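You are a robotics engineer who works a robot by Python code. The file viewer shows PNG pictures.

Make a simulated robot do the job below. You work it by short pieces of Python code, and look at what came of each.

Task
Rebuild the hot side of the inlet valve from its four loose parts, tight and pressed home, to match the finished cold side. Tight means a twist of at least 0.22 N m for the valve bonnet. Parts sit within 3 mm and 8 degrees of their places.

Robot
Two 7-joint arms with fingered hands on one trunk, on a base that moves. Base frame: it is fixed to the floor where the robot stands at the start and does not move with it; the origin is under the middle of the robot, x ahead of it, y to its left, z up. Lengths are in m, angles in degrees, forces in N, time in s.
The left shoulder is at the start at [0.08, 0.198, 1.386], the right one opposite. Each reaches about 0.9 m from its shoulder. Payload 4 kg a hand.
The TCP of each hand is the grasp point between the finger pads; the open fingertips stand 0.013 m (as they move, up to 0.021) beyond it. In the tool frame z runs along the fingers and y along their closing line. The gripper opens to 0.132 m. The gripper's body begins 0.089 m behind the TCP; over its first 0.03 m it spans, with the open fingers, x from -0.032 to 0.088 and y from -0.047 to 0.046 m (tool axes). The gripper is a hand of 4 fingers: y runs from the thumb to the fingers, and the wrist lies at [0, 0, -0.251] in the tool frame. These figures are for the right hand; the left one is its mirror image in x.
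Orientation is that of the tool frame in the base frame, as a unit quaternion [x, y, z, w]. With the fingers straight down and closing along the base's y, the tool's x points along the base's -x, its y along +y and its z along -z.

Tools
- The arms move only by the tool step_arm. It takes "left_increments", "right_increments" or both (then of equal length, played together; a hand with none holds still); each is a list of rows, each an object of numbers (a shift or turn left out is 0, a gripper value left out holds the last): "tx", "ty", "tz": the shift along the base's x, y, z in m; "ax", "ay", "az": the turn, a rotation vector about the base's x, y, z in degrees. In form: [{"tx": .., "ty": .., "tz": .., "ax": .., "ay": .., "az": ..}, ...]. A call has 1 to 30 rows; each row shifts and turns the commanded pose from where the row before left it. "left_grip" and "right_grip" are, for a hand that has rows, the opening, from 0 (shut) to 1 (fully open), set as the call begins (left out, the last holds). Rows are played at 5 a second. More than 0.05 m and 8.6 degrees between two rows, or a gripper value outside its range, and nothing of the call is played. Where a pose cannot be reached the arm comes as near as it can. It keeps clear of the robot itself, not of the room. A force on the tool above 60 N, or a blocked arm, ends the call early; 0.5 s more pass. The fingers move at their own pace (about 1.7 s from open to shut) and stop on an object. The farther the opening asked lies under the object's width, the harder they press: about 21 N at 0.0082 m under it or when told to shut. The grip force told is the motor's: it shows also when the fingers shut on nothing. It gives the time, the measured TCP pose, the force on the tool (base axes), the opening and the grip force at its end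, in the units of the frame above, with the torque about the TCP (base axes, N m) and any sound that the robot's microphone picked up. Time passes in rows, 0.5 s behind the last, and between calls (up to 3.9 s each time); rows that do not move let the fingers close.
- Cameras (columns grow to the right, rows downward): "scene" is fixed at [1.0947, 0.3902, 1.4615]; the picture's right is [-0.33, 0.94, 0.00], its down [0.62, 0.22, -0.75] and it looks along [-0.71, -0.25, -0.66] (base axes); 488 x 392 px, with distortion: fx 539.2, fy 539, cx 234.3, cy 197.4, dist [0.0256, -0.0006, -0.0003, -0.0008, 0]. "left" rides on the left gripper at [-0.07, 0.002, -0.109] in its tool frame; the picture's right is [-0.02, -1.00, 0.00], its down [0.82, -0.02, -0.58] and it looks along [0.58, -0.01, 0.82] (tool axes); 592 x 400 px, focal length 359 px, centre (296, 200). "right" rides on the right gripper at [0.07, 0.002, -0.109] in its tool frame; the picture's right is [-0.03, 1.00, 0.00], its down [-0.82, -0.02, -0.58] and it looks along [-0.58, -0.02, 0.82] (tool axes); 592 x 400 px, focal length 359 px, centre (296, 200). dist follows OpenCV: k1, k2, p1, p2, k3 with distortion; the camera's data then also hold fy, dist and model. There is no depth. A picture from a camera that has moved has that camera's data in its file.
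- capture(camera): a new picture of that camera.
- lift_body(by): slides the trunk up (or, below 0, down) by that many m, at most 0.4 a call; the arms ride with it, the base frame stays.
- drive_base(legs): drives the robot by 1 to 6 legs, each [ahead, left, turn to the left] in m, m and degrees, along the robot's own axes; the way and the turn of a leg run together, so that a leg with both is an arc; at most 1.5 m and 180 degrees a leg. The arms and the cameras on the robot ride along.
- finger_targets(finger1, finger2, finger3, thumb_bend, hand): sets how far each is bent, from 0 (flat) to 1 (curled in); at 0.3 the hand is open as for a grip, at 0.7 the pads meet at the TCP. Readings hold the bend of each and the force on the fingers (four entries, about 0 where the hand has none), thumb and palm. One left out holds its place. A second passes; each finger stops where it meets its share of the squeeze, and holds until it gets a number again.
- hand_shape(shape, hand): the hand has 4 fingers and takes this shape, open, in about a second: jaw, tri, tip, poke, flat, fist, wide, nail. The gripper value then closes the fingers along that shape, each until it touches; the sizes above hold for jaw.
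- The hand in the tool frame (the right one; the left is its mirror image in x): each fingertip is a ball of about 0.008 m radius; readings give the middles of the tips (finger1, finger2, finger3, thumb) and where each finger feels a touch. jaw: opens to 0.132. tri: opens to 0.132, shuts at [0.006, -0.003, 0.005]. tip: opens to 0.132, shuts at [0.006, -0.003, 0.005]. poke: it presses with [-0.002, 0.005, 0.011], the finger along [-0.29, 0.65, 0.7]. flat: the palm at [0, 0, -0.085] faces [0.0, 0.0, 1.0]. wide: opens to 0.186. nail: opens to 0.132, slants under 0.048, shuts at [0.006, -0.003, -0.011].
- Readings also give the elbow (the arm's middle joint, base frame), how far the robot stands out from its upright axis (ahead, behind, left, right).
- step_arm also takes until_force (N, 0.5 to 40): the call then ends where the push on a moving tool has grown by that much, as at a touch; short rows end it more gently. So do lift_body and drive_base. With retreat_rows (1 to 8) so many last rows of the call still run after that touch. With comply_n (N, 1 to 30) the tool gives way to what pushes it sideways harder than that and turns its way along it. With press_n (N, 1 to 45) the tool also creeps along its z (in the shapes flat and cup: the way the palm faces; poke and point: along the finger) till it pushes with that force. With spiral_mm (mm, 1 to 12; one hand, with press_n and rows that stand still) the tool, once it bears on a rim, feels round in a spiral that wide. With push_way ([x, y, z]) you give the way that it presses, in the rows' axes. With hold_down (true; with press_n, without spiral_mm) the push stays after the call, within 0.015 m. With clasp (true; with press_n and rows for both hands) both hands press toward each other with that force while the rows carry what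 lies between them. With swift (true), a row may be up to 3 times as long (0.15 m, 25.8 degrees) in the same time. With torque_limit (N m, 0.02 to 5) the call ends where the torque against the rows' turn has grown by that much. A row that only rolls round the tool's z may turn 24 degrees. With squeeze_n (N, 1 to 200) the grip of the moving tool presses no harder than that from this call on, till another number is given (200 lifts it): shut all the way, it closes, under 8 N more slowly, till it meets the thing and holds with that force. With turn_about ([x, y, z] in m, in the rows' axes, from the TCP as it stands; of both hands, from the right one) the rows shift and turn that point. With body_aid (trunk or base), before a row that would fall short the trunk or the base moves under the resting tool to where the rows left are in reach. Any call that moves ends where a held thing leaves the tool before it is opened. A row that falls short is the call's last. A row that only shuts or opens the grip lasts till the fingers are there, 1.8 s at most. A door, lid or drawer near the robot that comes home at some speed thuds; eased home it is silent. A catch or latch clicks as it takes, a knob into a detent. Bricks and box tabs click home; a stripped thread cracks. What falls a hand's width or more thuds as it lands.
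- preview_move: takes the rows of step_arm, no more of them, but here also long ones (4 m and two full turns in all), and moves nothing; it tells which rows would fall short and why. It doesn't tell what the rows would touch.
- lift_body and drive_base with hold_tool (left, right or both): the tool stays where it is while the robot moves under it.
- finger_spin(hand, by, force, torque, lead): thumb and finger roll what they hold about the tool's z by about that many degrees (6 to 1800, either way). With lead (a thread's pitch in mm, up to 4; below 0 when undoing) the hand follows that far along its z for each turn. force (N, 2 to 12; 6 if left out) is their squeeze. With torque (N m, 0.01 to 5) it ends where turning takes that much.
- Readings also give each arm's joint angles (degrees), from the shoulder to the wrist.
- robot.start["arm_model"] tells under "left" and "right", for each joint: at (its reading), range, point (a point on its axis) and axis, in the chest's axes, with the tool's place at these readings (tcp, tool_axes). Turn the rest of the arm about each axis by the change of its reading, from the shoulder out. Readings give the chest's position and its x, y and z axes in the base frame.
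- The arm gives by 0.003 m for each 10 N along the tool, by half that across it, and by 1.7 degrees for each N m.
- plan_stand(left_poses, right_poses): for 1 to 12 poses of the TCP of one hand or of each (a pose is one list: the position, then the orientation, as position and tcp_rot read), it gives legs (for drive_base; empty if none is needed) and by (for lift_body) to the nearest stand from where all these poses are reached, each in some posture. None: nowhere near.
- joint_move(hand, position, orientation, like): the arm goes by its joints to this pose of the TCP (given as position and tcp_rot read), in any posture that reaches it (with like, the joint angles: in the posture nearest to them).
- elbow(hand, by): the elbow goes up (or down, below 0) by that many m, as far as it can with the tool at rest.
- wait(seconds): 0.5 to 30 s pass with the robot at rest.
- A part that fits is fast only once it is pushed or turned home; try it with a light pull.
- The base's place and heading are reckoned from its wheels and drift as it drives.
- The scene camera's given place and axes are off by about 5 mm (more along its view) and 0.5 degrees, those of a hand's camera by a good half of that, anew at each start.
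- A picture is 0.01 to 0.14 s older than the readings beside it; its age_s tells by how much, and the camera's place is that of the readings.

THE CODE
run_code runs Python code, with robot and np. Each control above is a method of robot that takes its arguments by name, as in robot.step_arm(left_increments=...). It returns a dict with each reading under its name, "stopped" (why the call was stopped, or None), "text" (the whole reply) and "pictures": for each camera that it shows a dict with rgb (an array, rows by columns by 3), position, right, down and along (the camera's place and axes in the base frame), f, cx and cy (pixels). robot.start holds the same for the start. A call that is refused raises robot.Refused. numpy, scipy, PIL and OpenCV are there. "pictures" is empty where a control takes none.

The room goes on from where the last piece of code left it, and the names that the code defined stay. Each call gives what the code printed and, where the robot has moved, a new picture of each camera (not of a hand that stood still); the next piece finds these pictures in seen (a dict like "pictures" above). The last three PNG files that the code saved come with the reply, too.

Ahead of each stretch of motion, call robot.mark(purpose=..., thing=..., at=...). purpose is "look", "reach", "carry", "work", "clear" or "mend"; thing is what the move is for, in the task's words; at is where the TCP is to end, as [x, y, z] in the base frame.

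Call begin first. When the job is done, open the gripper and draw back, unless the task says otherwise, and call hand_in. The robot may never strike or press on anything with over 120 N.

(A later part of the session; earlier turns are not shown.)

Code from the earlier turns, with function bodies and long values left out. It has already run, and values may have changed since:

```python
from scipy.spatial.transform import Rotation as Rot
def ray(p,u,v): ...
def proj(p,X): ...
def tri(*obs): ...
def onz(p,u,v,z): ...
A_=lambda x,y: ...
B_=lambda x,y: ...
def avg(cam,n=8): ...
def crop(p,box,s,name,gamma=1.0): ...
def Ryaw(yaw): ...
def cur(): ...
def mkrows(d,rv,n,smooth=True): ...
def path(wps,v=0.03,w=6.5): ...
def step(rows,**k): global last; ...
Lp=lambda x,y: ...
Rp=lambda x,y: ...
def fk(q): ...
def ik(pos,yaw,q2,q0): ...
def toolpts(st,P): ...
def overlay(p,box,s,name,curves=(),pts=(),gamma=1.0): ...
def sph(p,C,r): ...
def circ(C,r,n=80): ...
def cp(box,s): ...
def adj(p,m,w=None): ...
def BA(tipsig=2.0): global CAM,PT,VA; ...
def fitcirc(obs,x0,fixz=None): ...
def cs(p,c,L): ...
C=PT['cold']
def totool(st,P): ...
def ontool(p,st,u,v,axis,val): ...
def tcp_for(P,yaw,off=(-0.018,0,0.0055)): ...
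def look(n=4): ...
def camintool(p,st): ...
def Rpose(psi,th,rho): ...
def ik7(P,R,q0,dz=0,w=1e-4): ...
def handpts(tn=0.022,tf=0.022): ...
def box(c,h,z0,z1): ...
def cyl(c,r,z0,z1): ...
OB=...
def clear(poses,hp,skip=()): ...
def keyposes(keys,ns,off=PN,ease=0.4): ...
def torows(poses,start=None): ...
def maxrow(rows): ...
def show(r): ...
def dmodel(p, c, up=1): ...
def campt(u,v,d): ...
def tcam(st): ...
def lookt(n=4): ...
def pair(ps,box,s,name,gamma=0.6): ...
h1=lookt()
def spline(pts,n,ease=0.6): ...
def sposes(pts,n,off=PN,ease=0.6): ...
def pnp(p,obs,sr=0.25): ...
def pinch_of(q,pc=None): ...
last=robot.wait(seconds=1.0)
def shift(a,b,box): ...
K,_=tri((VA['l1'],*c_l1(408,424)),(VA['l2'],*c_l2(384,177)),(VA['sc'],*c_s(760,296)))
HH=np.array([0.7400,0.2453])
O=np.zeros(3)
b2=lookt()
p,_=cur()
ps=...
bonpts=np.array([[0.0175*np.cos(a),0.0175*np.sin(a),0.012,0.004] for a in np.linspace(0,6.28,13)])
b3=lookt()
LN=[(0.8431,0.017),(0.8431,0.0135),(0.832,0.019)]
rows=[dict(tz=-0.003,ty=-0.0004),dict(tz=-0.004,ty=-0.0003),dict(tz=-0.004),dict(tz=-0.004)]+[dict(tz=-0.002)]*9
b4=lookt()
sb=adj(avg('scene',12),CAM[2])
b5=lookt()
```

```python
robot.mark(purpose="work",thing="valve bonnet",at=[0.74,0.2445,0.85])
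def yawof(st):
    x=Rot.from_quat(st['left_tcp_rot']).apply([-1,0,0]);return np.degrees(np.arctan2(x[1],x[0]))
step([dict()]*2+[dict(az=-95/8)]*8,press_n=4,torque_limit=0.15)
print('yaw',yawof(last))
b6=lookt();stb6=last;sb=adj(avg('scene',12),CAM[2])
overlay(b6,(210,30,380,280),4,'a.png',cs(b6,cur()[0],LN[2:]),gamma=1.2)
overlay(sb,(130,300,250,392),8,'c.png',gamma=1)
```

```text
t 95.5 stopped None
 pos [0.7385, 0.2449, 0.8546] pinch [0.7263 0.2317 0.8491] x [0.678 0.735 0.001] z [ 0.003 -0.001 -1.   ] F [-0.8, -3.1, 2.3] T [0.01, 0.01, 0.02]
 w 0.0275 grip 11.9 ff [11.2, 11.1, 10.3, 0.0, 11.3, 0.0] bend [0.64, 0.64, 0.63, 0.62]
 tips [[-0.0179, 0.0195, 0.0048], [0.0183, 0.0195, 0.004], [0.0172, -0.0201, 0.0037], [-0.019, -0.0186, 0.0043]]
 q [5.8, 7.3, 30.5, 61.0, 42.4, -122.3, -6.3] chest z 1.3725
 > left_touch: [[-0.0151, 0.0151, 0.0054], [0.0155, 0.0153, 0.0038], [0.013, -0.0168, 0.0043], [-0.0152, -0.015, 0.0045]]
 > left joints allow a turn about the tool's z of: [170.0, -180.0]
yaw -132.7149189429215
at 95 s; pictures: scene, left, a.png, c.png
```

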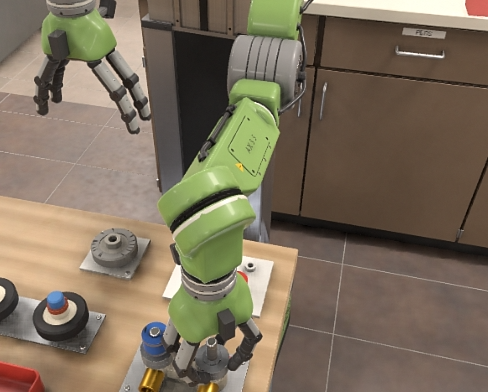

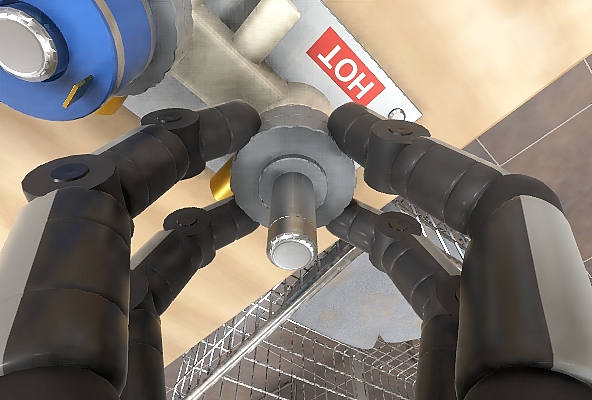

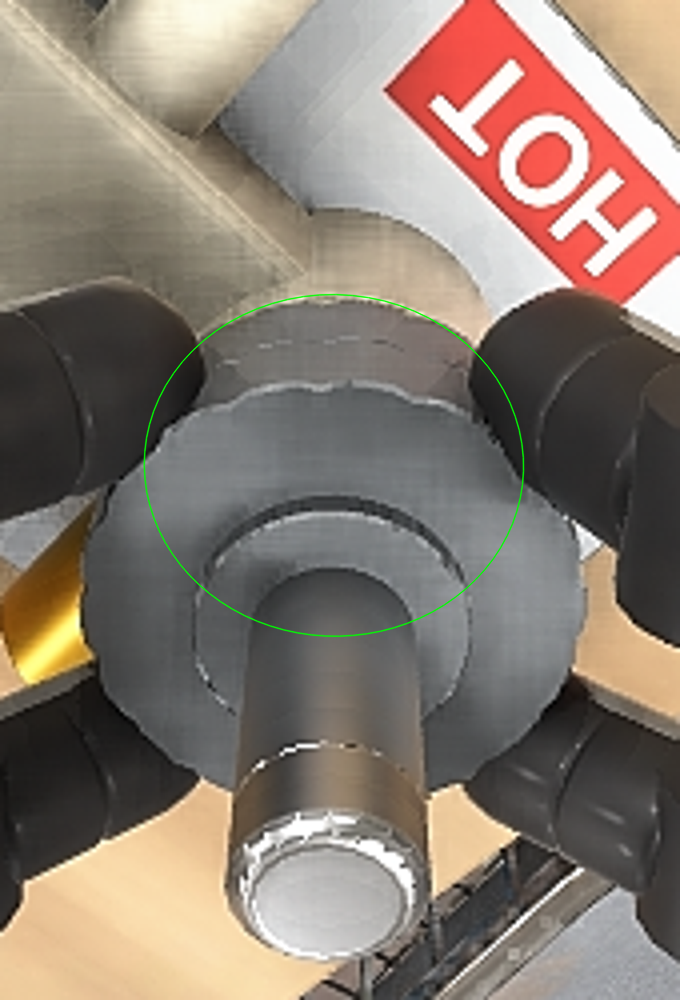

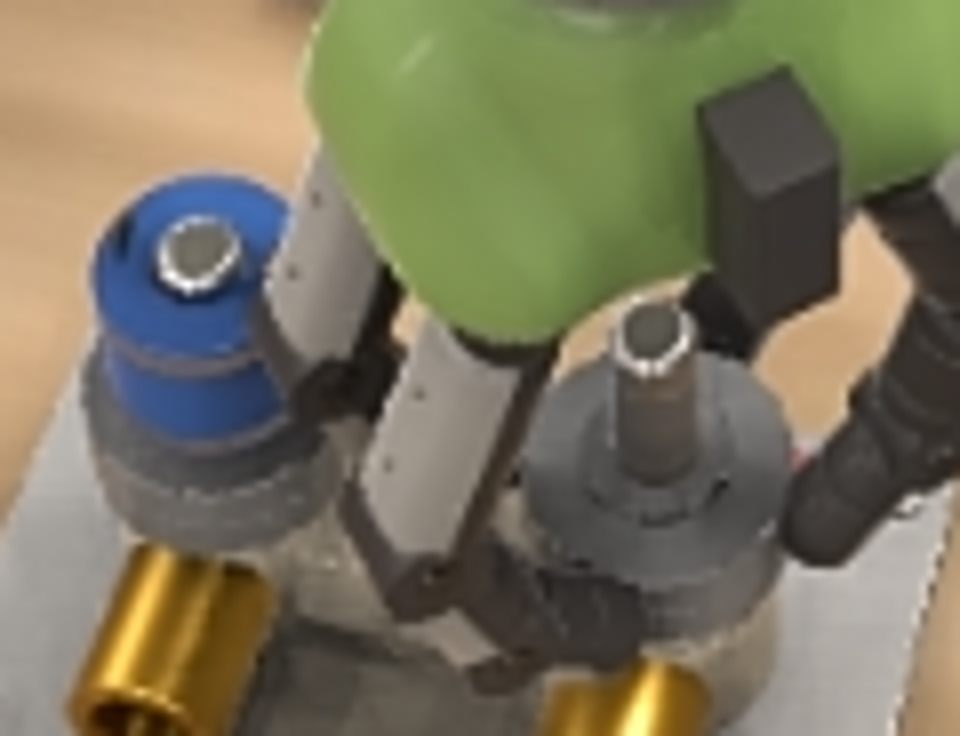

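```python
HB=np.array([0.7412,0.2448])
def ztop(p,uv,xy=HB):
    zs=np.linspace(0.87,0.91,401);e=np.linalg.norm(proj(p,np.c_[np.tile(xy,(401,1)),zs])-uv,axis=1);return zs[e.argmin()],round(e.min(),2)
uv0=np.array(cp((130,300),8)(652,332));print('tube top',ztop(sb,uv0),'cold',ztop(sb,np.array(cp((130,300),8)(199,251)),C[:2]))
sb0=sb
def brief(r): print('t',r['t'],'pos',r['left_position'],'yaw %.1f'%yawof(r),'F',r['left_ft_force'],'T',r['left_ft_torque'],'w',r['left_gripper_width'],'ff',r['left_finger forces'],r['stopped'],[l for l in r['text'].split('\n') if 'heard' in l or 'torque' in l and not l.startswith(('left_ft','right_ft','stopped'))])
def go(rows,**k):
    global last
    last=robot.step_arm(left_increments=rows,**k);brief(last);return last
def back(to=-38,dz=0.0):
    a=to-yawof(last);w=np.array([0.15,0.23,0.24,0.23,0.15])
    go([dict(),dict(tz=dz)]+[dict(az=float(a*k)) for k in w],left_grip=0.3)
def track():
    s=adj(avg('scene',10),CAM[2]);d,v=shift(sb0,s,(205,336,218,348));print('  tube px',d,v,'z',ztop(s,uv0+d));return s
back()
go([dict()]*3+[dict(az=-95/7)]*7,left_grip=0.12,press_n=4,torque_limit=0.15)
sb=track();b7=lookt()
overlay(b7,(210,30,380,280),4,'a.png',cs(b7,cur()[0],LN[2:]),gamma=1.2)
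```

```text
tube top (np.float64(0.891), np.float64(0.68)) cold (np.float64(0.886), np.float64(0.25))
t 98.6 pos [0.7393, 0.245, 0.8542] yaw -38.2 F [0.1, -0.5, 0.4] T [-0.01, 0.01, 0.03] w 0.0385 ff [0.1, 0.0, 0.0, 0.0, 0.0, 0.0] None []
t 102.1 pos [0.7408, 0.2445, 0.85] yaw -133.1 F [0.7, 1.3, 3.1] T [0.02, 0.06, 0.04] w 0.0273 ff [9.9, 12.3, 9.6, 0.0, 11.1, 0.1] None []
  tube px [0.125 0.375] 0.755 z (np.float64(0.8902), np.float64(0.57))
at 102 s; pictures: scene, left, a.png
```

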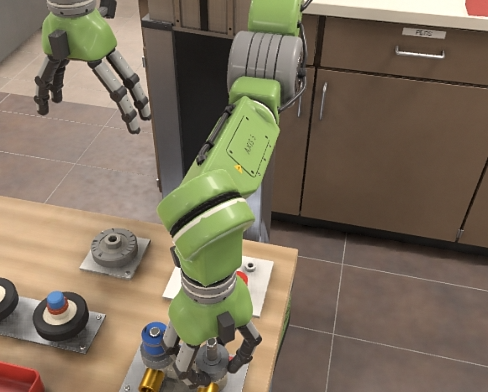

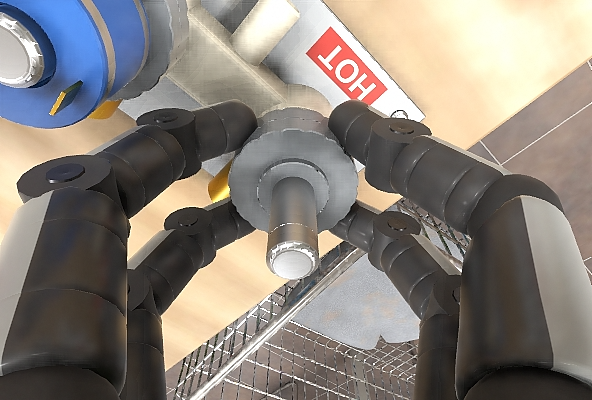

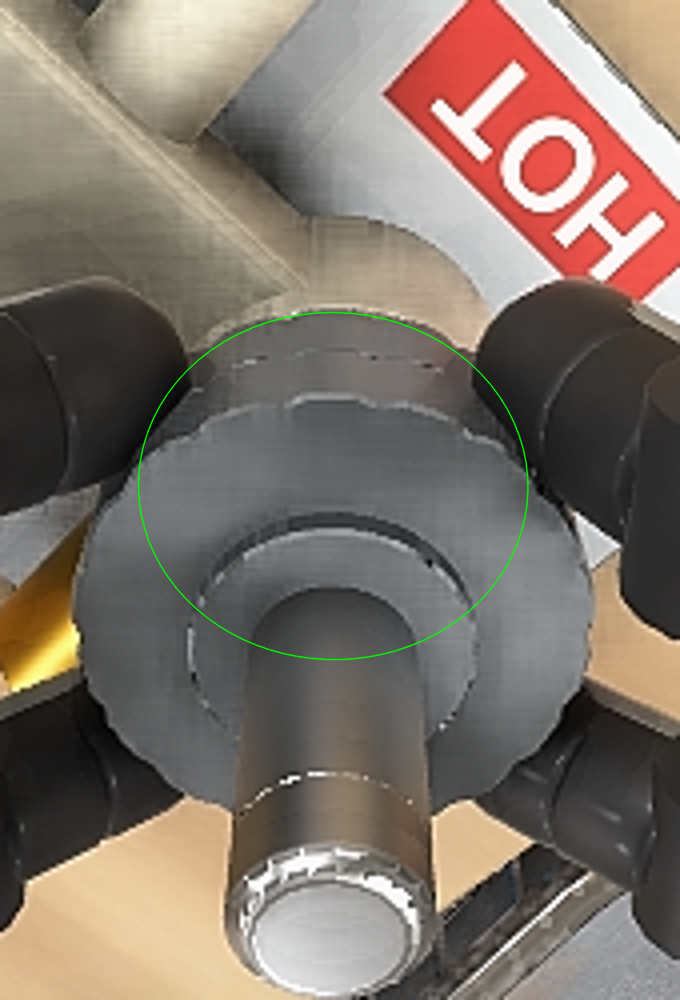

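```python
def back(to=-38,dz=0.0):
    a=to-yawof(last);w=np.array([0.15,0.23,0.24,0.23,0.15])
    rows=[dict()]+([dict(tz=dz)] if dz else [])+[dict(az=float(a*k)) for k in w]
    go(rows,left_grip=0.3)
def stroke(n=7,lim=0.15,a=-95,sq=9):
    rows=[dict()]+[dict(az=a/n) for i in range(n)]
    return go(rows,left_grip=0.12,torque_limit=lim,squeeze_n=sq)
for i in range(3):
    back(dz=0.002 if i==0 else 0.0)
    stroke()
    sb=track()
    if last['stopped']: break
b8=lookt()
overlay(b8,(210,30,380,300),4,'a.png',gamma=1.2)
overlay(sb,(130,300,250,392),8,'c.png',gamma=1)
```

```text
t 105.0 pos [0.7403, 0.2446, 0.8497] yaw -38.2 F [-0.6, 0.1, 0.4] T [0.01, 0.0, -0.03] w 0.0378 ff [0.0, 0.0, 0.0, 0.1, 0.1, 0.0] None []
t 108.2 pos [0.7394, 0.245, 0.8498] yaw -133.1 F [1.9, 0.3, -1.9] T [0.04, 0.0, 0.03] w 0.0238 ff [7.8, 10.9, 7.8, 0.0, 9.4, 0.0] None []
  tube px [0.125 0.5  ] 0.722 z (np.float64(0.8899), np.float64(0.58))
t 111.5 pos [0.7379, 0.2445, 0.8526] yaw -38.3 F [0.1, -0.4, -0.5] T [0.0, 0.01, -0.01] w 0.0384 ff [0.1, 0.0, 0.0, 0.0, 0.0, 0.0] None []
t 113.9 pos [0.7403, 0.2463, 0.851] yaw -133.2 F [3.1, 2.7, 0.8] T [0.04, -0.01, 0.04] w 0.0267 ff [6.8, 7.7, 7.2, 0.0, 6.7, 0.0] None []
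  tube px [0.125 0.875] 0.661 z (np.float64(0.8891), np.float64(0.59))
t 116.5 pos [0.7387, 0.2458, 0.8518] yaw -37.7 F [-0.1, 0.0, 0.2] T [-0.01, 0.02, 0.01] w 0.0395 ff [0.0, 0.1, 0.0, 0.0, 0.0, 0.1] None []
t 119.0 pos [0.7389, 0.2457, 0.8499] yaw -133.2 F [3.2, -0.8, 0.7] T [0.04, -0.01, 0.05] w 0.0278 ff [6.8, 6.7, 5.6, 0.0, 5.2, 0.1] None []
  tube px [0.125 1.125] 0.688 z (np.float64(0.8886000000000001), np.float64(0.6))
at 119 s; pictures: scene, a.png, c.png
```

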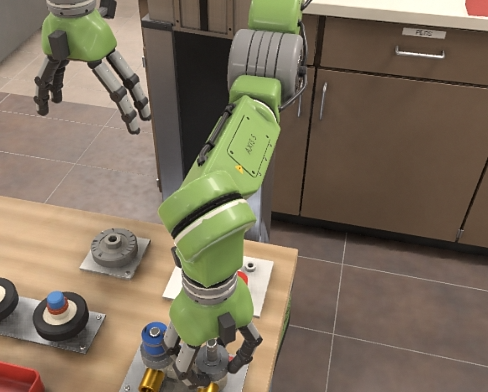

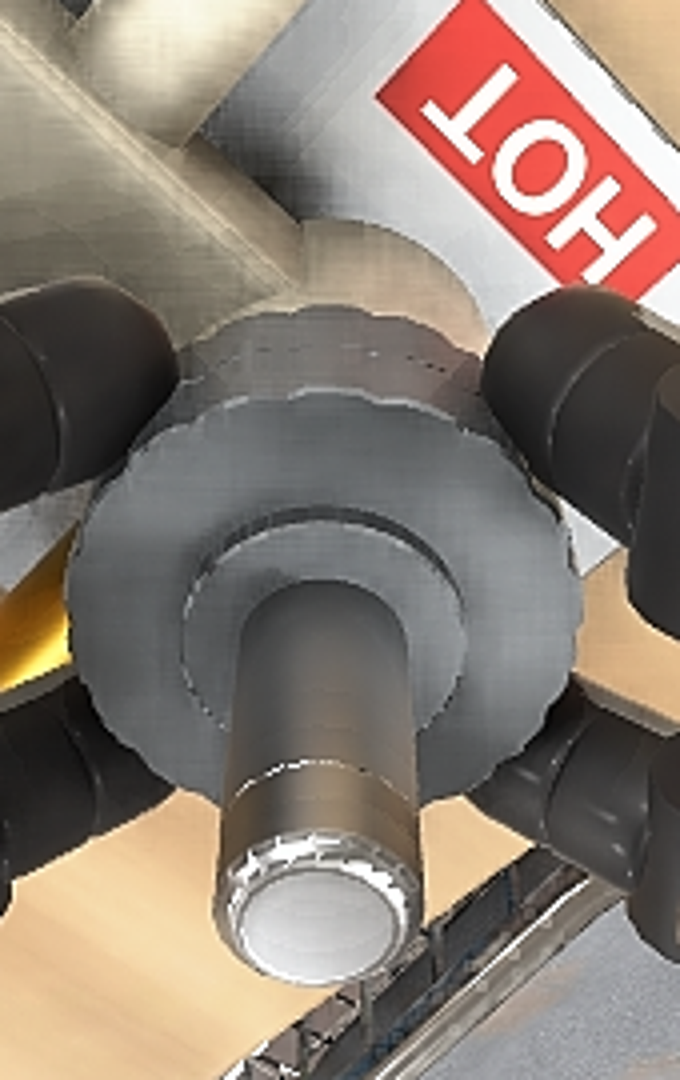

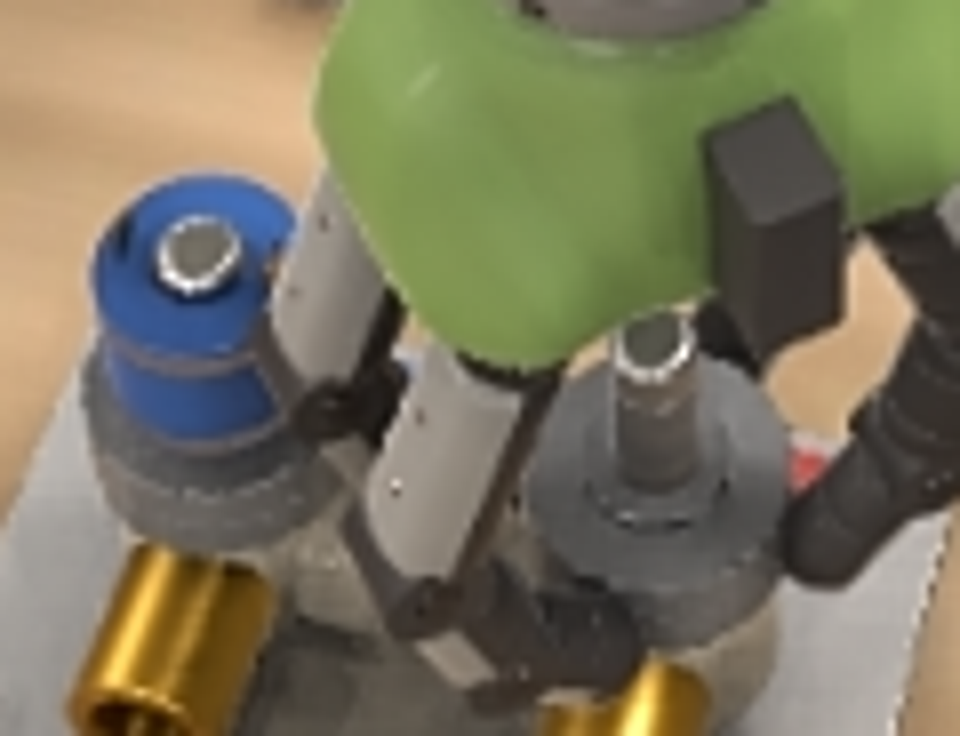

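```python
for i in range(6):
    back()
    stroke(n=11,lim=0.13)
    sb=track()
    if last['stopped'] or last['left_ft_torque'][2]>0.11: break
b9=lookt()
overlay(b9,(210,30,380,300),4,'a.png',gamma=1.2)
overlay(sb,(130,300,250,392),8,'c.png',gamma=1)
print(last['text'])
```

```text
t 121.5 pos [0.7382, 0.2448, 0.8502] yaw -37.7 F [0.7, -0.2, 0.6] T [0.02, -0.01, 0.02] w 0.0409 ff [0.0, 0.0, 0.1, 0.0, 0.1, 0.0] None []
t 124.8 pos [0.7411, 0.2448, 0.8492] yaw -133.1 F [4.9, 0.5, -1.2] T [0.01, 0.0, 0.05] w 0.0295 ff [6.2, 6.9, 5.2, 0.1, 4.1, 0.0] None []
  tube px [0.125 1.25 ] 0.637 z (np.float64(0.8883), np.float64(0.61))
t 128.1 pos [0.739, 0.2459, 0.8505] yaw -37.6 F [0.9, 0.1, 0.6] T [-0.03, -0.01, 0.04] w 0.0394 ff [0.0, 0.0, 0.0, 0.0, 0.1, 0.1] None []
t 131.3 pos [0.7386, 0.2453, 0.8514] yaw -132.6 F [4.9, 1.7, 0.0] T [-0.01, -0.04, 0.04] w 0.0284 ff [6.2, 7.8, 6.0, 0.0, 5.7, 0.0] None []
  tube px [0.25  1.625] 0.805 z (np.float64(0.8875), np.float64(0.49))
t 134.2 pos [0.7383, 0.2451, 0.852] yaw -38.1 F [-0.4, 0.4, 0.8] T [0.0, 0.03, 0.02] w 0.0382 ff [0.0, 0.1, 0.0, 0.0, 0.0, 0.0] None []
t 137.2 pos [0.7407, 0.2464, 0.8498] yaw -133.2 F [2.3, 3.8, -1.3] T [0.05, 0.01, 0.02] w 0.0236 ff [7.7, 10.2, 8.6, 0.0, 9.8, 0.1] None []
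  tube px [0.25  1.875] 0.77 z (np.float64(0.887), np.float64(0.5))
t 140.1 pos [0.7384, 0.2453, 0.8521] yaw -37.7 F [-0.1, 0.1, -0.1] T [0.01, 0.03, 0.0] w 0.0393 ff [0.1, 0.0, 0.0, 0.0, 0.0, 0.1] None []
t 143.4 pos [0.7411, 0.2451, 0.8503] yaw -133.1 F [2.2, 4.5, 0.1] T [-0.02, 0.0, -0.01] w 0.0281 ff [5.7, 6.3, 6.6, 0.0, 6.6, 0.0] None []
  tube px [0.25  1.875] 0.669 z (np.float64(0.887), np.float64(0.5))
t 146.0 pos [0.7388, 0.2451, 0.8515] yaw -37.7 F [-0.9, -0.6, 0.0] T [0.02, 0.0, 0.0] w 0.0399 ff [0.1, 0.0, 0.1, 0.1, 0.0, 0.0] None []
t 149.3 pos [0.7394, 0.2453, 0.85] yaw -133.2 F [6.7, 1.8, 0.4] T [0.03, -0.07, 0.04] w 0.0293 ff [5.9, 7.2, 6.2, 0.0, 3.6, 0.1] None []
  tube px [0.25 2.25] 0.86 z (np.float64(0.8862), np.float64(0.52))
t 152.2 pos [0.738, 0.2445, 0.852] yaw -37.3 F [-1.0, 0.7, 1.3] T [0.04, -0.01, 0.01] w 0.0395 ff [0.0, 0.1, 0.1, 0.0, 0.0, 0.0] None []
t 155.4 pos [0.7392, 0.2455, 0.85] yaw -133.0 F [5.9, 1.5, -0.8] T [0.01, -0.06, 0.06] w 0.0292 ff [6.3, 7.4, 5.7, 0.0, 4.4, 0.0] None []
  tube px [0.375 2.5  ] 0.859 z (np.float64(0.8856), np.float64(0.4))
t: 155.4
left_position: [0.7392, 0.2455, 0.85]
left_tcp_rot: [0.917, 0.399, 0.0, -0.002]
left_ft_force: [5.9, 1.5, -0.8]
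left_ft_torque: [0.01, -0.06, 0.06]
left_gripper_width: 0.0292
left_finger_force: 8.7
left_shape: tip
left_bend: [0.62, 0.64, 0.64, 0.61]
left_finger forces: [6.3, 7.4, 5.7, 0.0, 4.4, 0.0]
left_fingertips: [[-0.0182, 0.0224, 0.0049], [0.0175, 0.0188, 0.0041], [0.0181, -0.0198, 0.0039], [-0.0194, -0.0201, 0.0033]]
left_touch: [[-0.0146, 0.0172, 0.0053], [0.0147, 0.0151, 0.0044], [0.0131, -0.016, 0.0036], [-0.0162, -0.0147, 0.0054]]
left_joint angles: [5.6, 2.2, 43.4, 49.3, 38.6, -116.3, -9.7]
left_elbow: [0.4304, 0.2146, 1.1129]
right_position: [0.5182, -0.0209, 1.0367]
right_tcp_rot: [0.0, 1.0, 0.001, 0.001]
right_ft_force: [-0.6, 0.4, -0.2]
right_ft_torque: [0.0, 0.01, -0.01]
right_gripper_width: 0.1318
right_finger_force: 0.0
right_shape: jaw
right_bend: [0.3, 0.3, 0.3, 0.3]
right_finger forces: [0.0, 0.0, 0.0, 0.0, 0.1, 0.0]
right_fingertips: [[0.0172, 0.0744, 0.0059], [-0.0185, 0.0738, 0.0051], [-0.0178, -0.0742, 0.0042], [0.0182, -0.0735, 0.0044]]
right_joint angles: [-36.7, -53.2, 96.3, 75.4, 104.7, 165.1, 51.4]
right_elbow: [0.2873, -0.1938, 1.176]
left joints allow a turn about the tool's z of: [160.0, -190.0]
trunk travel left (down, up): [-0.783, 0.057]
robot x, y, heading: [0.2013, 0.0023, 0.1]
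stands out: [0.603, 0.275, 0.306, 0.359]
chest position: [0.2033, 0.0014, 1.3725]
chest axes: [[1.0, 0.001, -0.0027], [-0.001, 1.0, -0.001], [0.0027, 0.001, 1.0]]
stops so far: 1
at 155 s; pictures: scene, a.png, c.png
```

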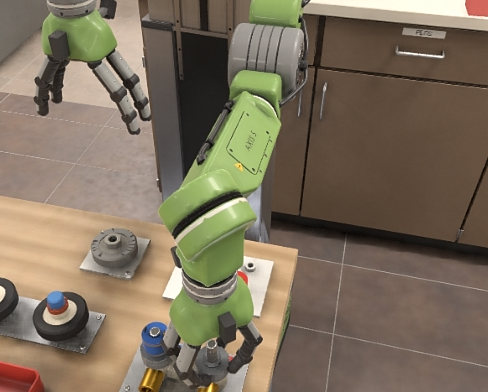

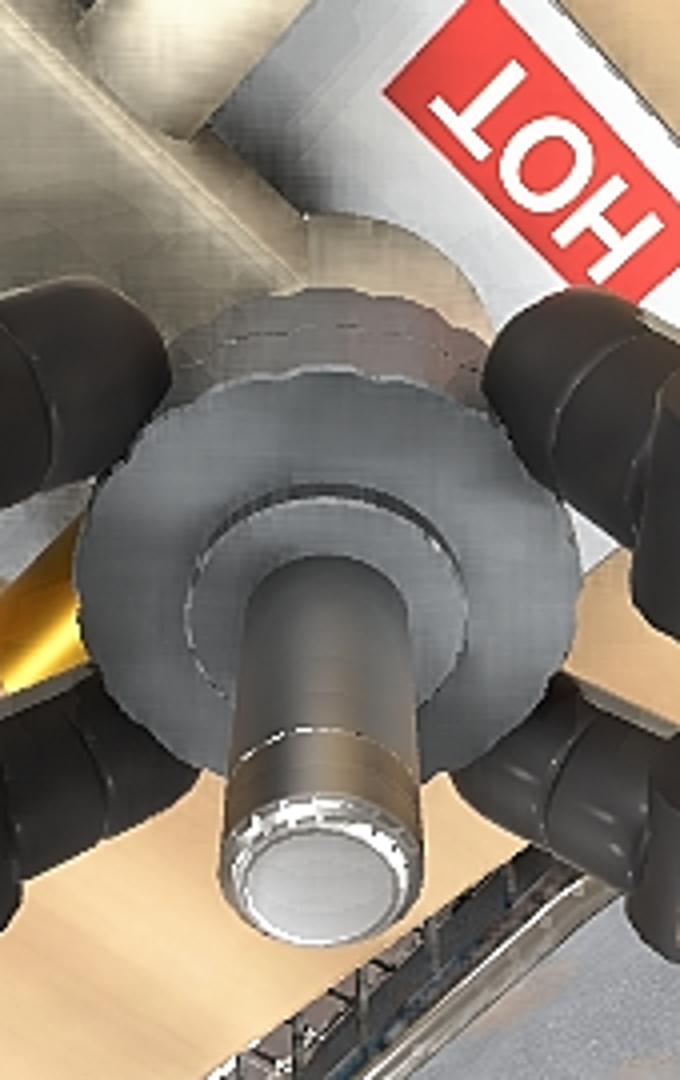

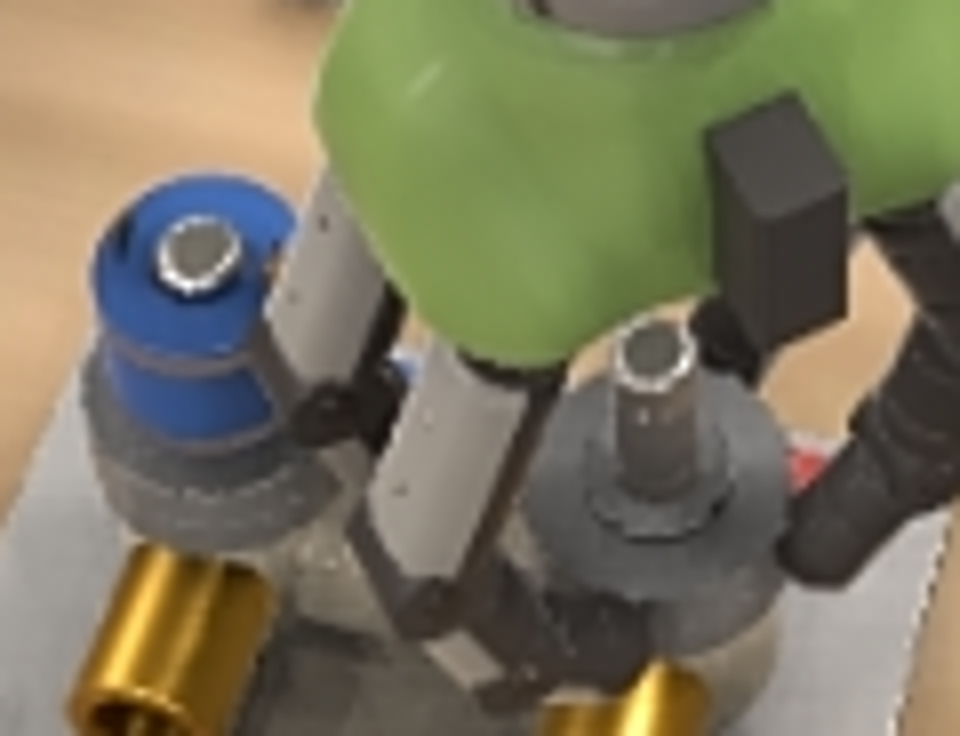

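```python
def back(to=-38,d=(0,0,0)):
    a=to-yawof(last);w=np.array([0.15,0.23,0.24,0.23,0.15])
    go([dict()]+[dict(az=float(a*k)) for k in w]+([dict(tx=d[0],ty=d[1],tz=d[2])] if any(d) else []),left_grip=0.3)
for i in range(4):
    back(d=(0.0008,0.0002,-0.001) if i==0 else (0,0,0))
    stroke(n=14,lim=0.13)
    sb=track()
    if last['stopped'] or last['left_ft_torque'][2]>0.11: break
b10=lookt()
overlay(b10,(210,30,380,300),4,'a.png',gamma=1.2)
```

```text
t 158.4 pos [0.7397, 0.2458, 0.8503] yaw -37.7 F [0.0, 0.5, -0.7] T [0.02, -0.01, -0.01] w 0.0398 ff [0.0, 0.1, 0.0, 0.0, 0.0, 0.0] None []
t 160.9 pos [0.7397, 0.246, 0.8498] yaw -71.9 F [1.3, 0.3, 0.2] T [-0.01, 0.02, 0.04] w 0.028 ff [7.3, 6.7, 7.4, 0.0, 7.8, 0.0] stopped in row 7 (left hand): the torque grew by the amount asked; the commanded pose is now the measured one []
  tube px [-1.875 -1.   ] 0.338 z (np.float64(0.8933), np.float64(2.52))
at 161 s; pictures: scene, left, a.png
```

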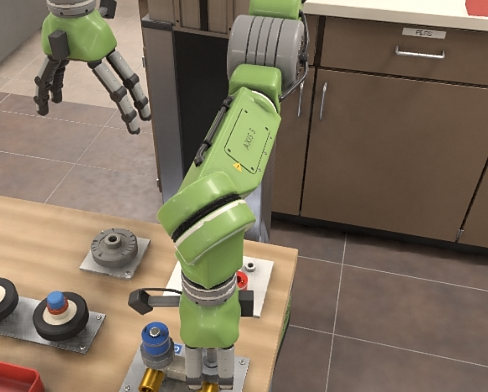

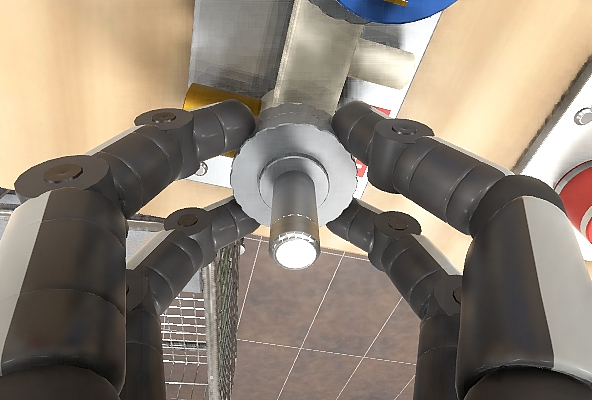

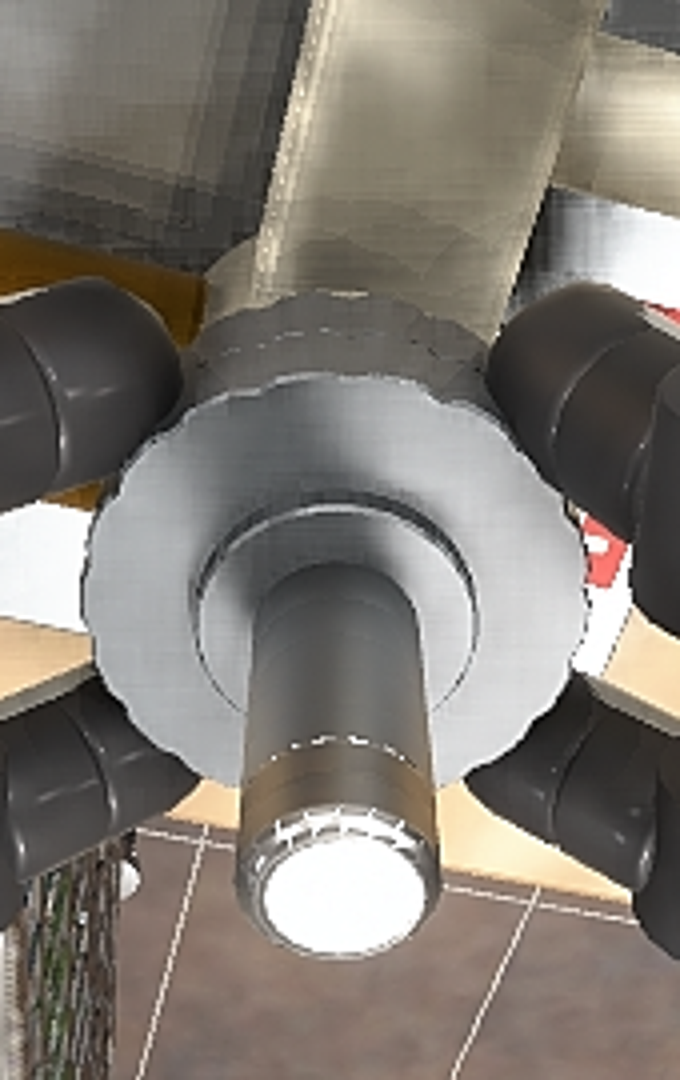

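```python
go([dict()],left_grip=0.1,squeeze_n=18)
for i in range(12):
    go([dict(az=-1.5)]*2,torque_limit=0.3)
    if last['stopped'] or last['left_ft_torque'][2]>=0.29: break
```

```text
t 161.5 pos [0.7402, 0.2447, 0.8489] yaw -71.9 F [0.4, -0.2, 0.7] T [0.0, 0.0, 0.0] w 0.0279 ff [11.0, 9.3, 11.1, 0.1, 11.5, 0.0] None []
t 162.4 pos [0.7405, 0.2447, 0.849] yaw -74.7 F [0.9, -0.1, -0.1] T [0.06, -0.02, 0.11] w 0.0274 ff [14.8, 17.7, 13.7, 0.0, 15.5, 0.1] None []
t 163.1 pos [0.7406, 0.2448, 0.8491] yaw -77.5 F [0.4, 0.6, 0.1] T [0.02, -0.01, 0.2] w 0.0273 ff [14.8, 18.6, 12.7, 0.0, 16.4, 0.0] None []
t 164.0 pos [0.7405, 0.245, 0.8492] yaw -80.6 F [1.5, 1.7, -0.2] T [0.02, -0.01, 0.25] w 0.0273 ff [15.7, 19.2, 12.6, 0.0, 17.1, 0.0] None []
t 164.9 pos [0.7406, 0.245, 0.8491] yaw -83.7 F [2.3, 2.6, 1.0] T [0.11, 0.0, 0.25] w 0.0273 ff [16.5, 19.9, 13.7, 0.1, 17.6, 0.0] None []
t 165.8 pos [0.7406, 0.245, 0.8492] yaw -86.8 F [3.8, 1.3, 0.5] T [0.1, -0.03, 0.32] w 0.027 ff [16.7, 20.4, 13.0, 0.1, 18.4, 0.0] None []
at 166 s; pictures: scene, left
```

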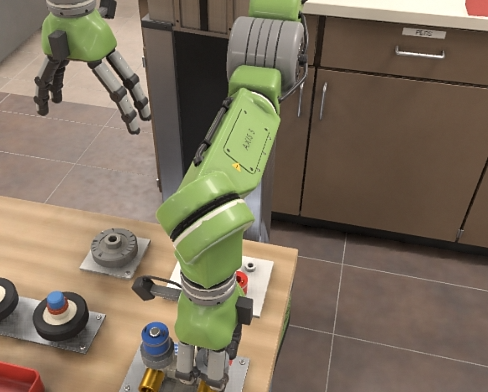

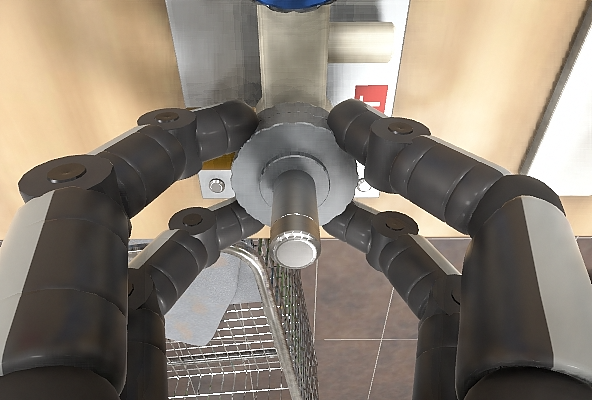

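```python
Ts=[]
for i in range(3):
    last=robot.wait(seconds=0.5);Ts.append(last['left_ft_torque'])
print(Ts,np.mean(Ts,0),[l for l in last['text'].split('\n') if 'mean' in l or 'heard' in l])
b11=lookt()
pair([b10,b11],(235,95,355,145),8,'a.png',1.0)
```

```text
[[0.05, -0.02, 0.34], [0.04, 0.02, 0.33], [0.06, 0.0, 0.32]] [0.05 0.   0.33] ['left_mean force: [3.74, 0.32, -0.14]', 'right_mean force: [0.31, -0.12, 0.09]']
at 167 s; pictures: scene, a.png
```

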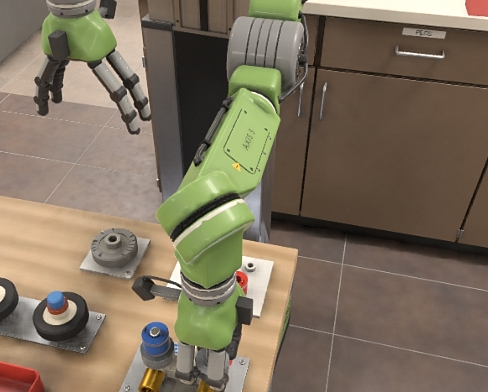

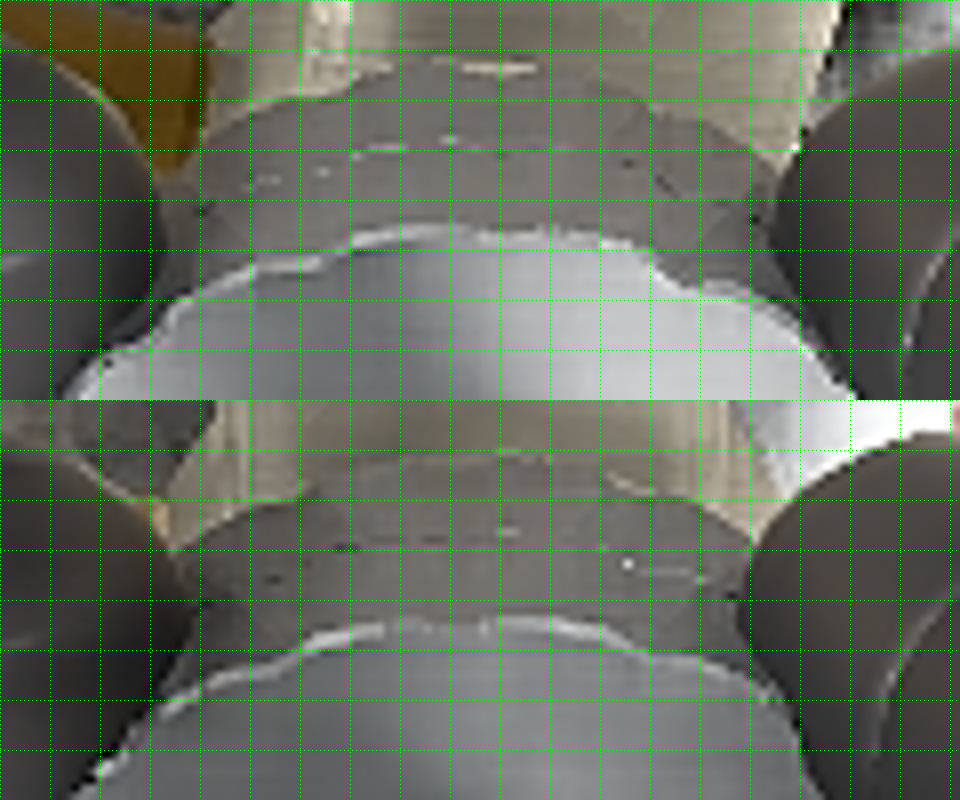

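```python
def termmodel(p,c,ztop_,az,r=0.0118,w=0.003,h=0.007):
    out=[];e=np.array([np.cos(np.radians(az)),np.sin(np.radians(az)),0]);n=np.array([-e[1],e[0],0])
    for s in (1,-1):
        b=np.array([c[0],c[1],ztop_])+s*r*e
        out.append(proj(p,np.array([b-w*n,b+w*n,b+w*n+[0,0,h],b-w*n+[0,0,h],b-w*n])))
    return out
c2=cp((335,0),11)
a=onz(VA['l2'],*c2(240,495),0.8329);b=onz(VA['l2'],*c2(668,508),0.8329)
azr=np.degrees(np.arctan2(*(a-b)[1::-1]));print(a,b,(a+b)/2,np.linalg.norm(a-b)/2,azr)
overlay(VA['l1'],(410,55,480,125),12,'a.png',termmodel(VA['l1'],K,0.8329,azr)+cs(VA['l1'],K,[(0.8329,0.017)]))
overlay(VA['sc'],(135,316,175,350),22,'b.png',termmodel(VA['sc'],C,0.8835,95)+cs(VA['sc'],C,[(0.8835,0.017)]))
crop(h1,(325,0,425,100),9,'c.png')
```

```text
[0.5944 0.2385 0.8329] [0.5859 0.2151 0.8329] [0.5901 0.2268 0.8329] 0.0124594872995691 69.95017247927437
at 167 s; pictures: a.png, b.png, c.png
```

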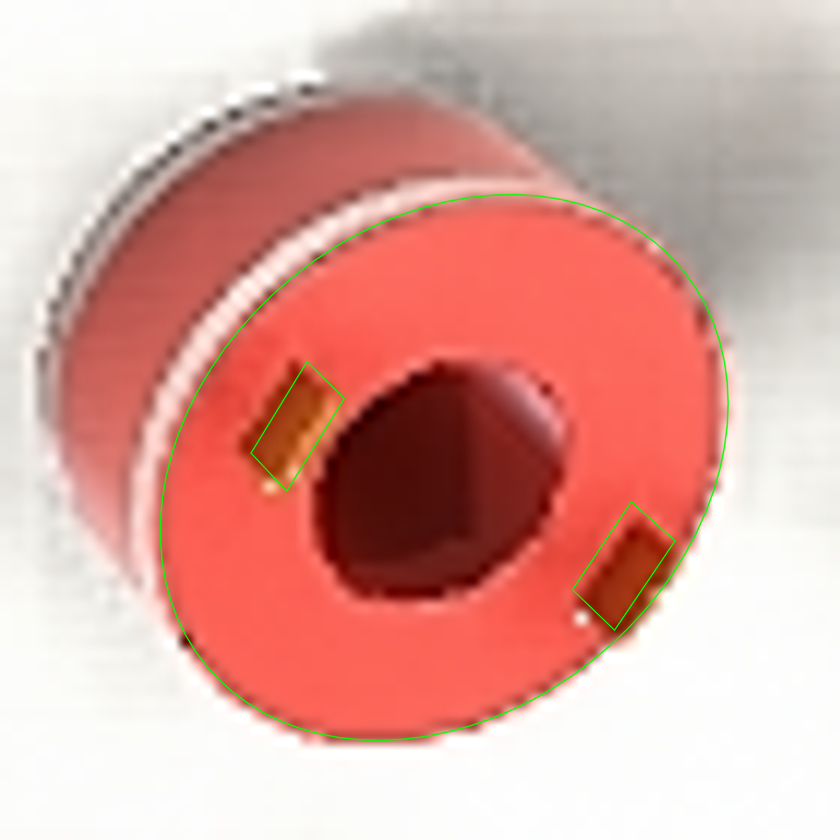

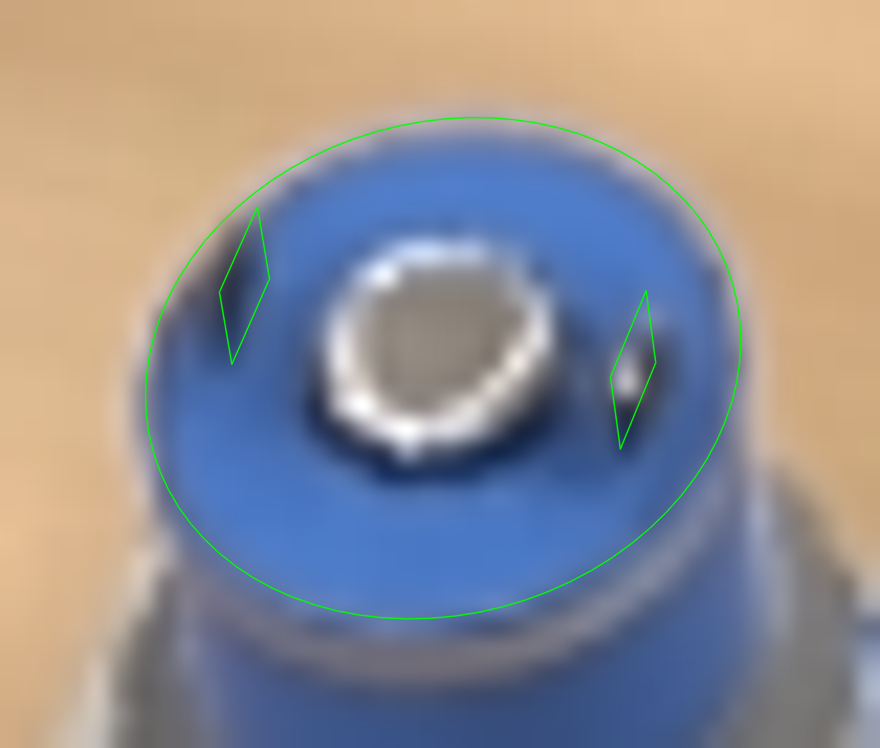

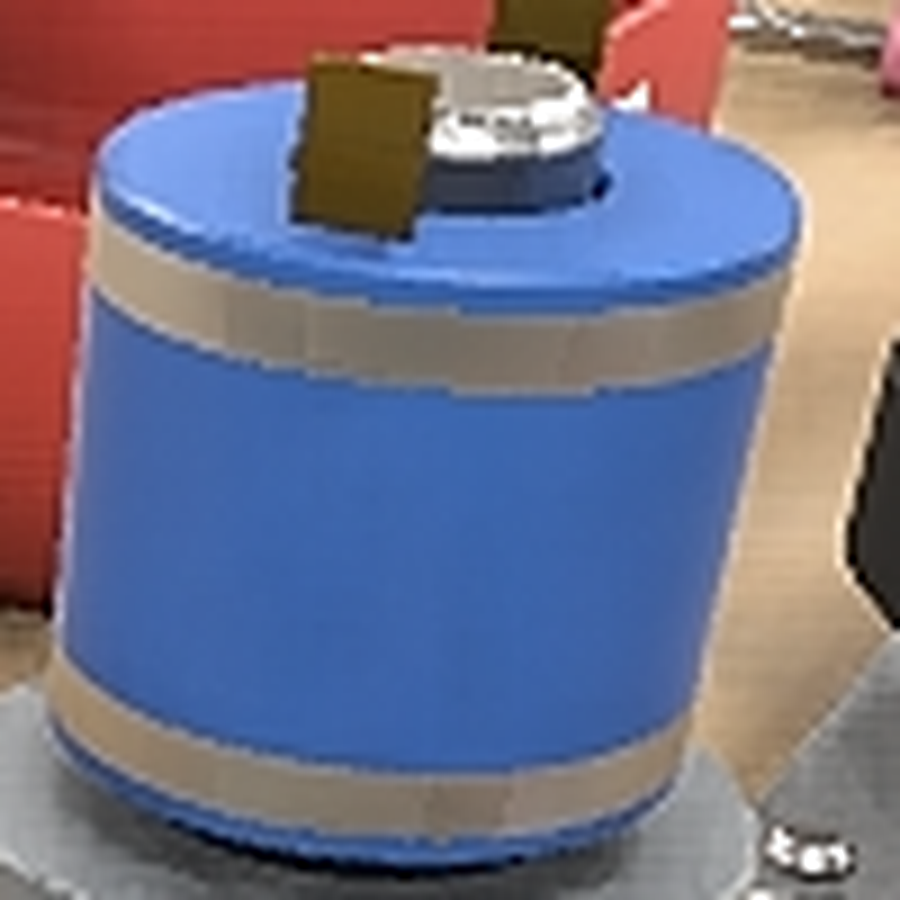

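```python
robot.mark(purpose="clear",thing="valve bonnet",at=[0.74,0.245,0.9])
p,_=cur();y0=yawof(last)
OB['htube']=cyl(HH,0.007,0.8,0.887);OB['hcap']=cyl(HH,0.0215,0.8,0.852)
for k in ('bon','tube'): OB.pop(k,None)
KK=np.array([0.5906,0.2267])
ps=sposes([[*p,y0],[p[0],p[1],0.885,y0],[0.732,0.2445,0.906,y0],[0.69,0.239,0.908,-87],[0.61,0.229,0.88,-87],[*KK,0.855,-87],[*KK,0.831,-87]],22,off=O)
print(maxrow(torows(ps)),clear(ps,handpts(0.028,0.028)))
go([dict()],left_grip=0.3)
robot.mark(purpose="reach",thing="coil",at=[0.5906,0.2267,0.831])
step(torows(ps))
k1=lookt();stk1=last;sk=adj(avg('scene',12),CAM[2])
pz=cur()[0]
overlay(k1,(210,70,380,260),5,'a.png',cs(k1,pz,[(0.806,0.017),(0.835,0.017),(0.835,0.0075)])+termmodel(k1,pz,0.835,69.5,r=0.0124),gamma=1)
overlay(sk,(130,310,250,392),9,'c.png',cs(sk,C,[(0.8859,0.0063),(0.833,0.021)])+cs(sk,HB,[(0.8859,0.0063),(0.833,0.021)]))
```

```text
(np.float64(0.015773618190083015), np.float64(0.36226439354050727)) [(0.0031, 'hcap', 0, [0.018, -0.028, 0.006]), (0.007, 'coil', 20, [-0.018, 0.028, 0.006]), (0.007, 'hot', 0, [-0.018, 0.028, 0.006]), (0.0096, 'htube', 7, [0.018, 0.028, 0.006])]
t 168.8 pos [0.7402, 0.2449, 0.8489] yaw -87.1 F [0.1, 0.3, 0.3] T [0.03, 0.0, 0.0] w 0.0396 ff [0.0, 0.2, 0.0, 0.0, 0.1, 0.1] None []
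t 173.6 stopped None
 pos [0.5896, 0.2272, 0.831] pinch [0.5906 0.2092 0.8256] x [-0.052  0.999 -0.003] z [ 0.006 -0.003 -1.   ] F [-1.1, 0.1, 0.5] T [0.0, 0.02, 0.0]
 w 0.0405 grip 0.1 ff [0.1, 0.1, 0.1, 0.0, 0.0, 0.1] bend [0.58, 0.58, 0.58, 0.57]
 tips [[-0.0179, 0.0283, 0.0051], [0.0182, 0.0279, 0.0046], [0.0172, -0.0275, 0.0054], [-0.0191, -0.0274, 0.0043]]
 q [5.3, -36.0, 60.1, 70.0, 38.4, -115.0, 35.7] chest z 1.3734
 > left joints allow a turn about the tool's z of: [210.0, -140.0]
at 174 s; pictures: scene, left, a.png, c.png
```

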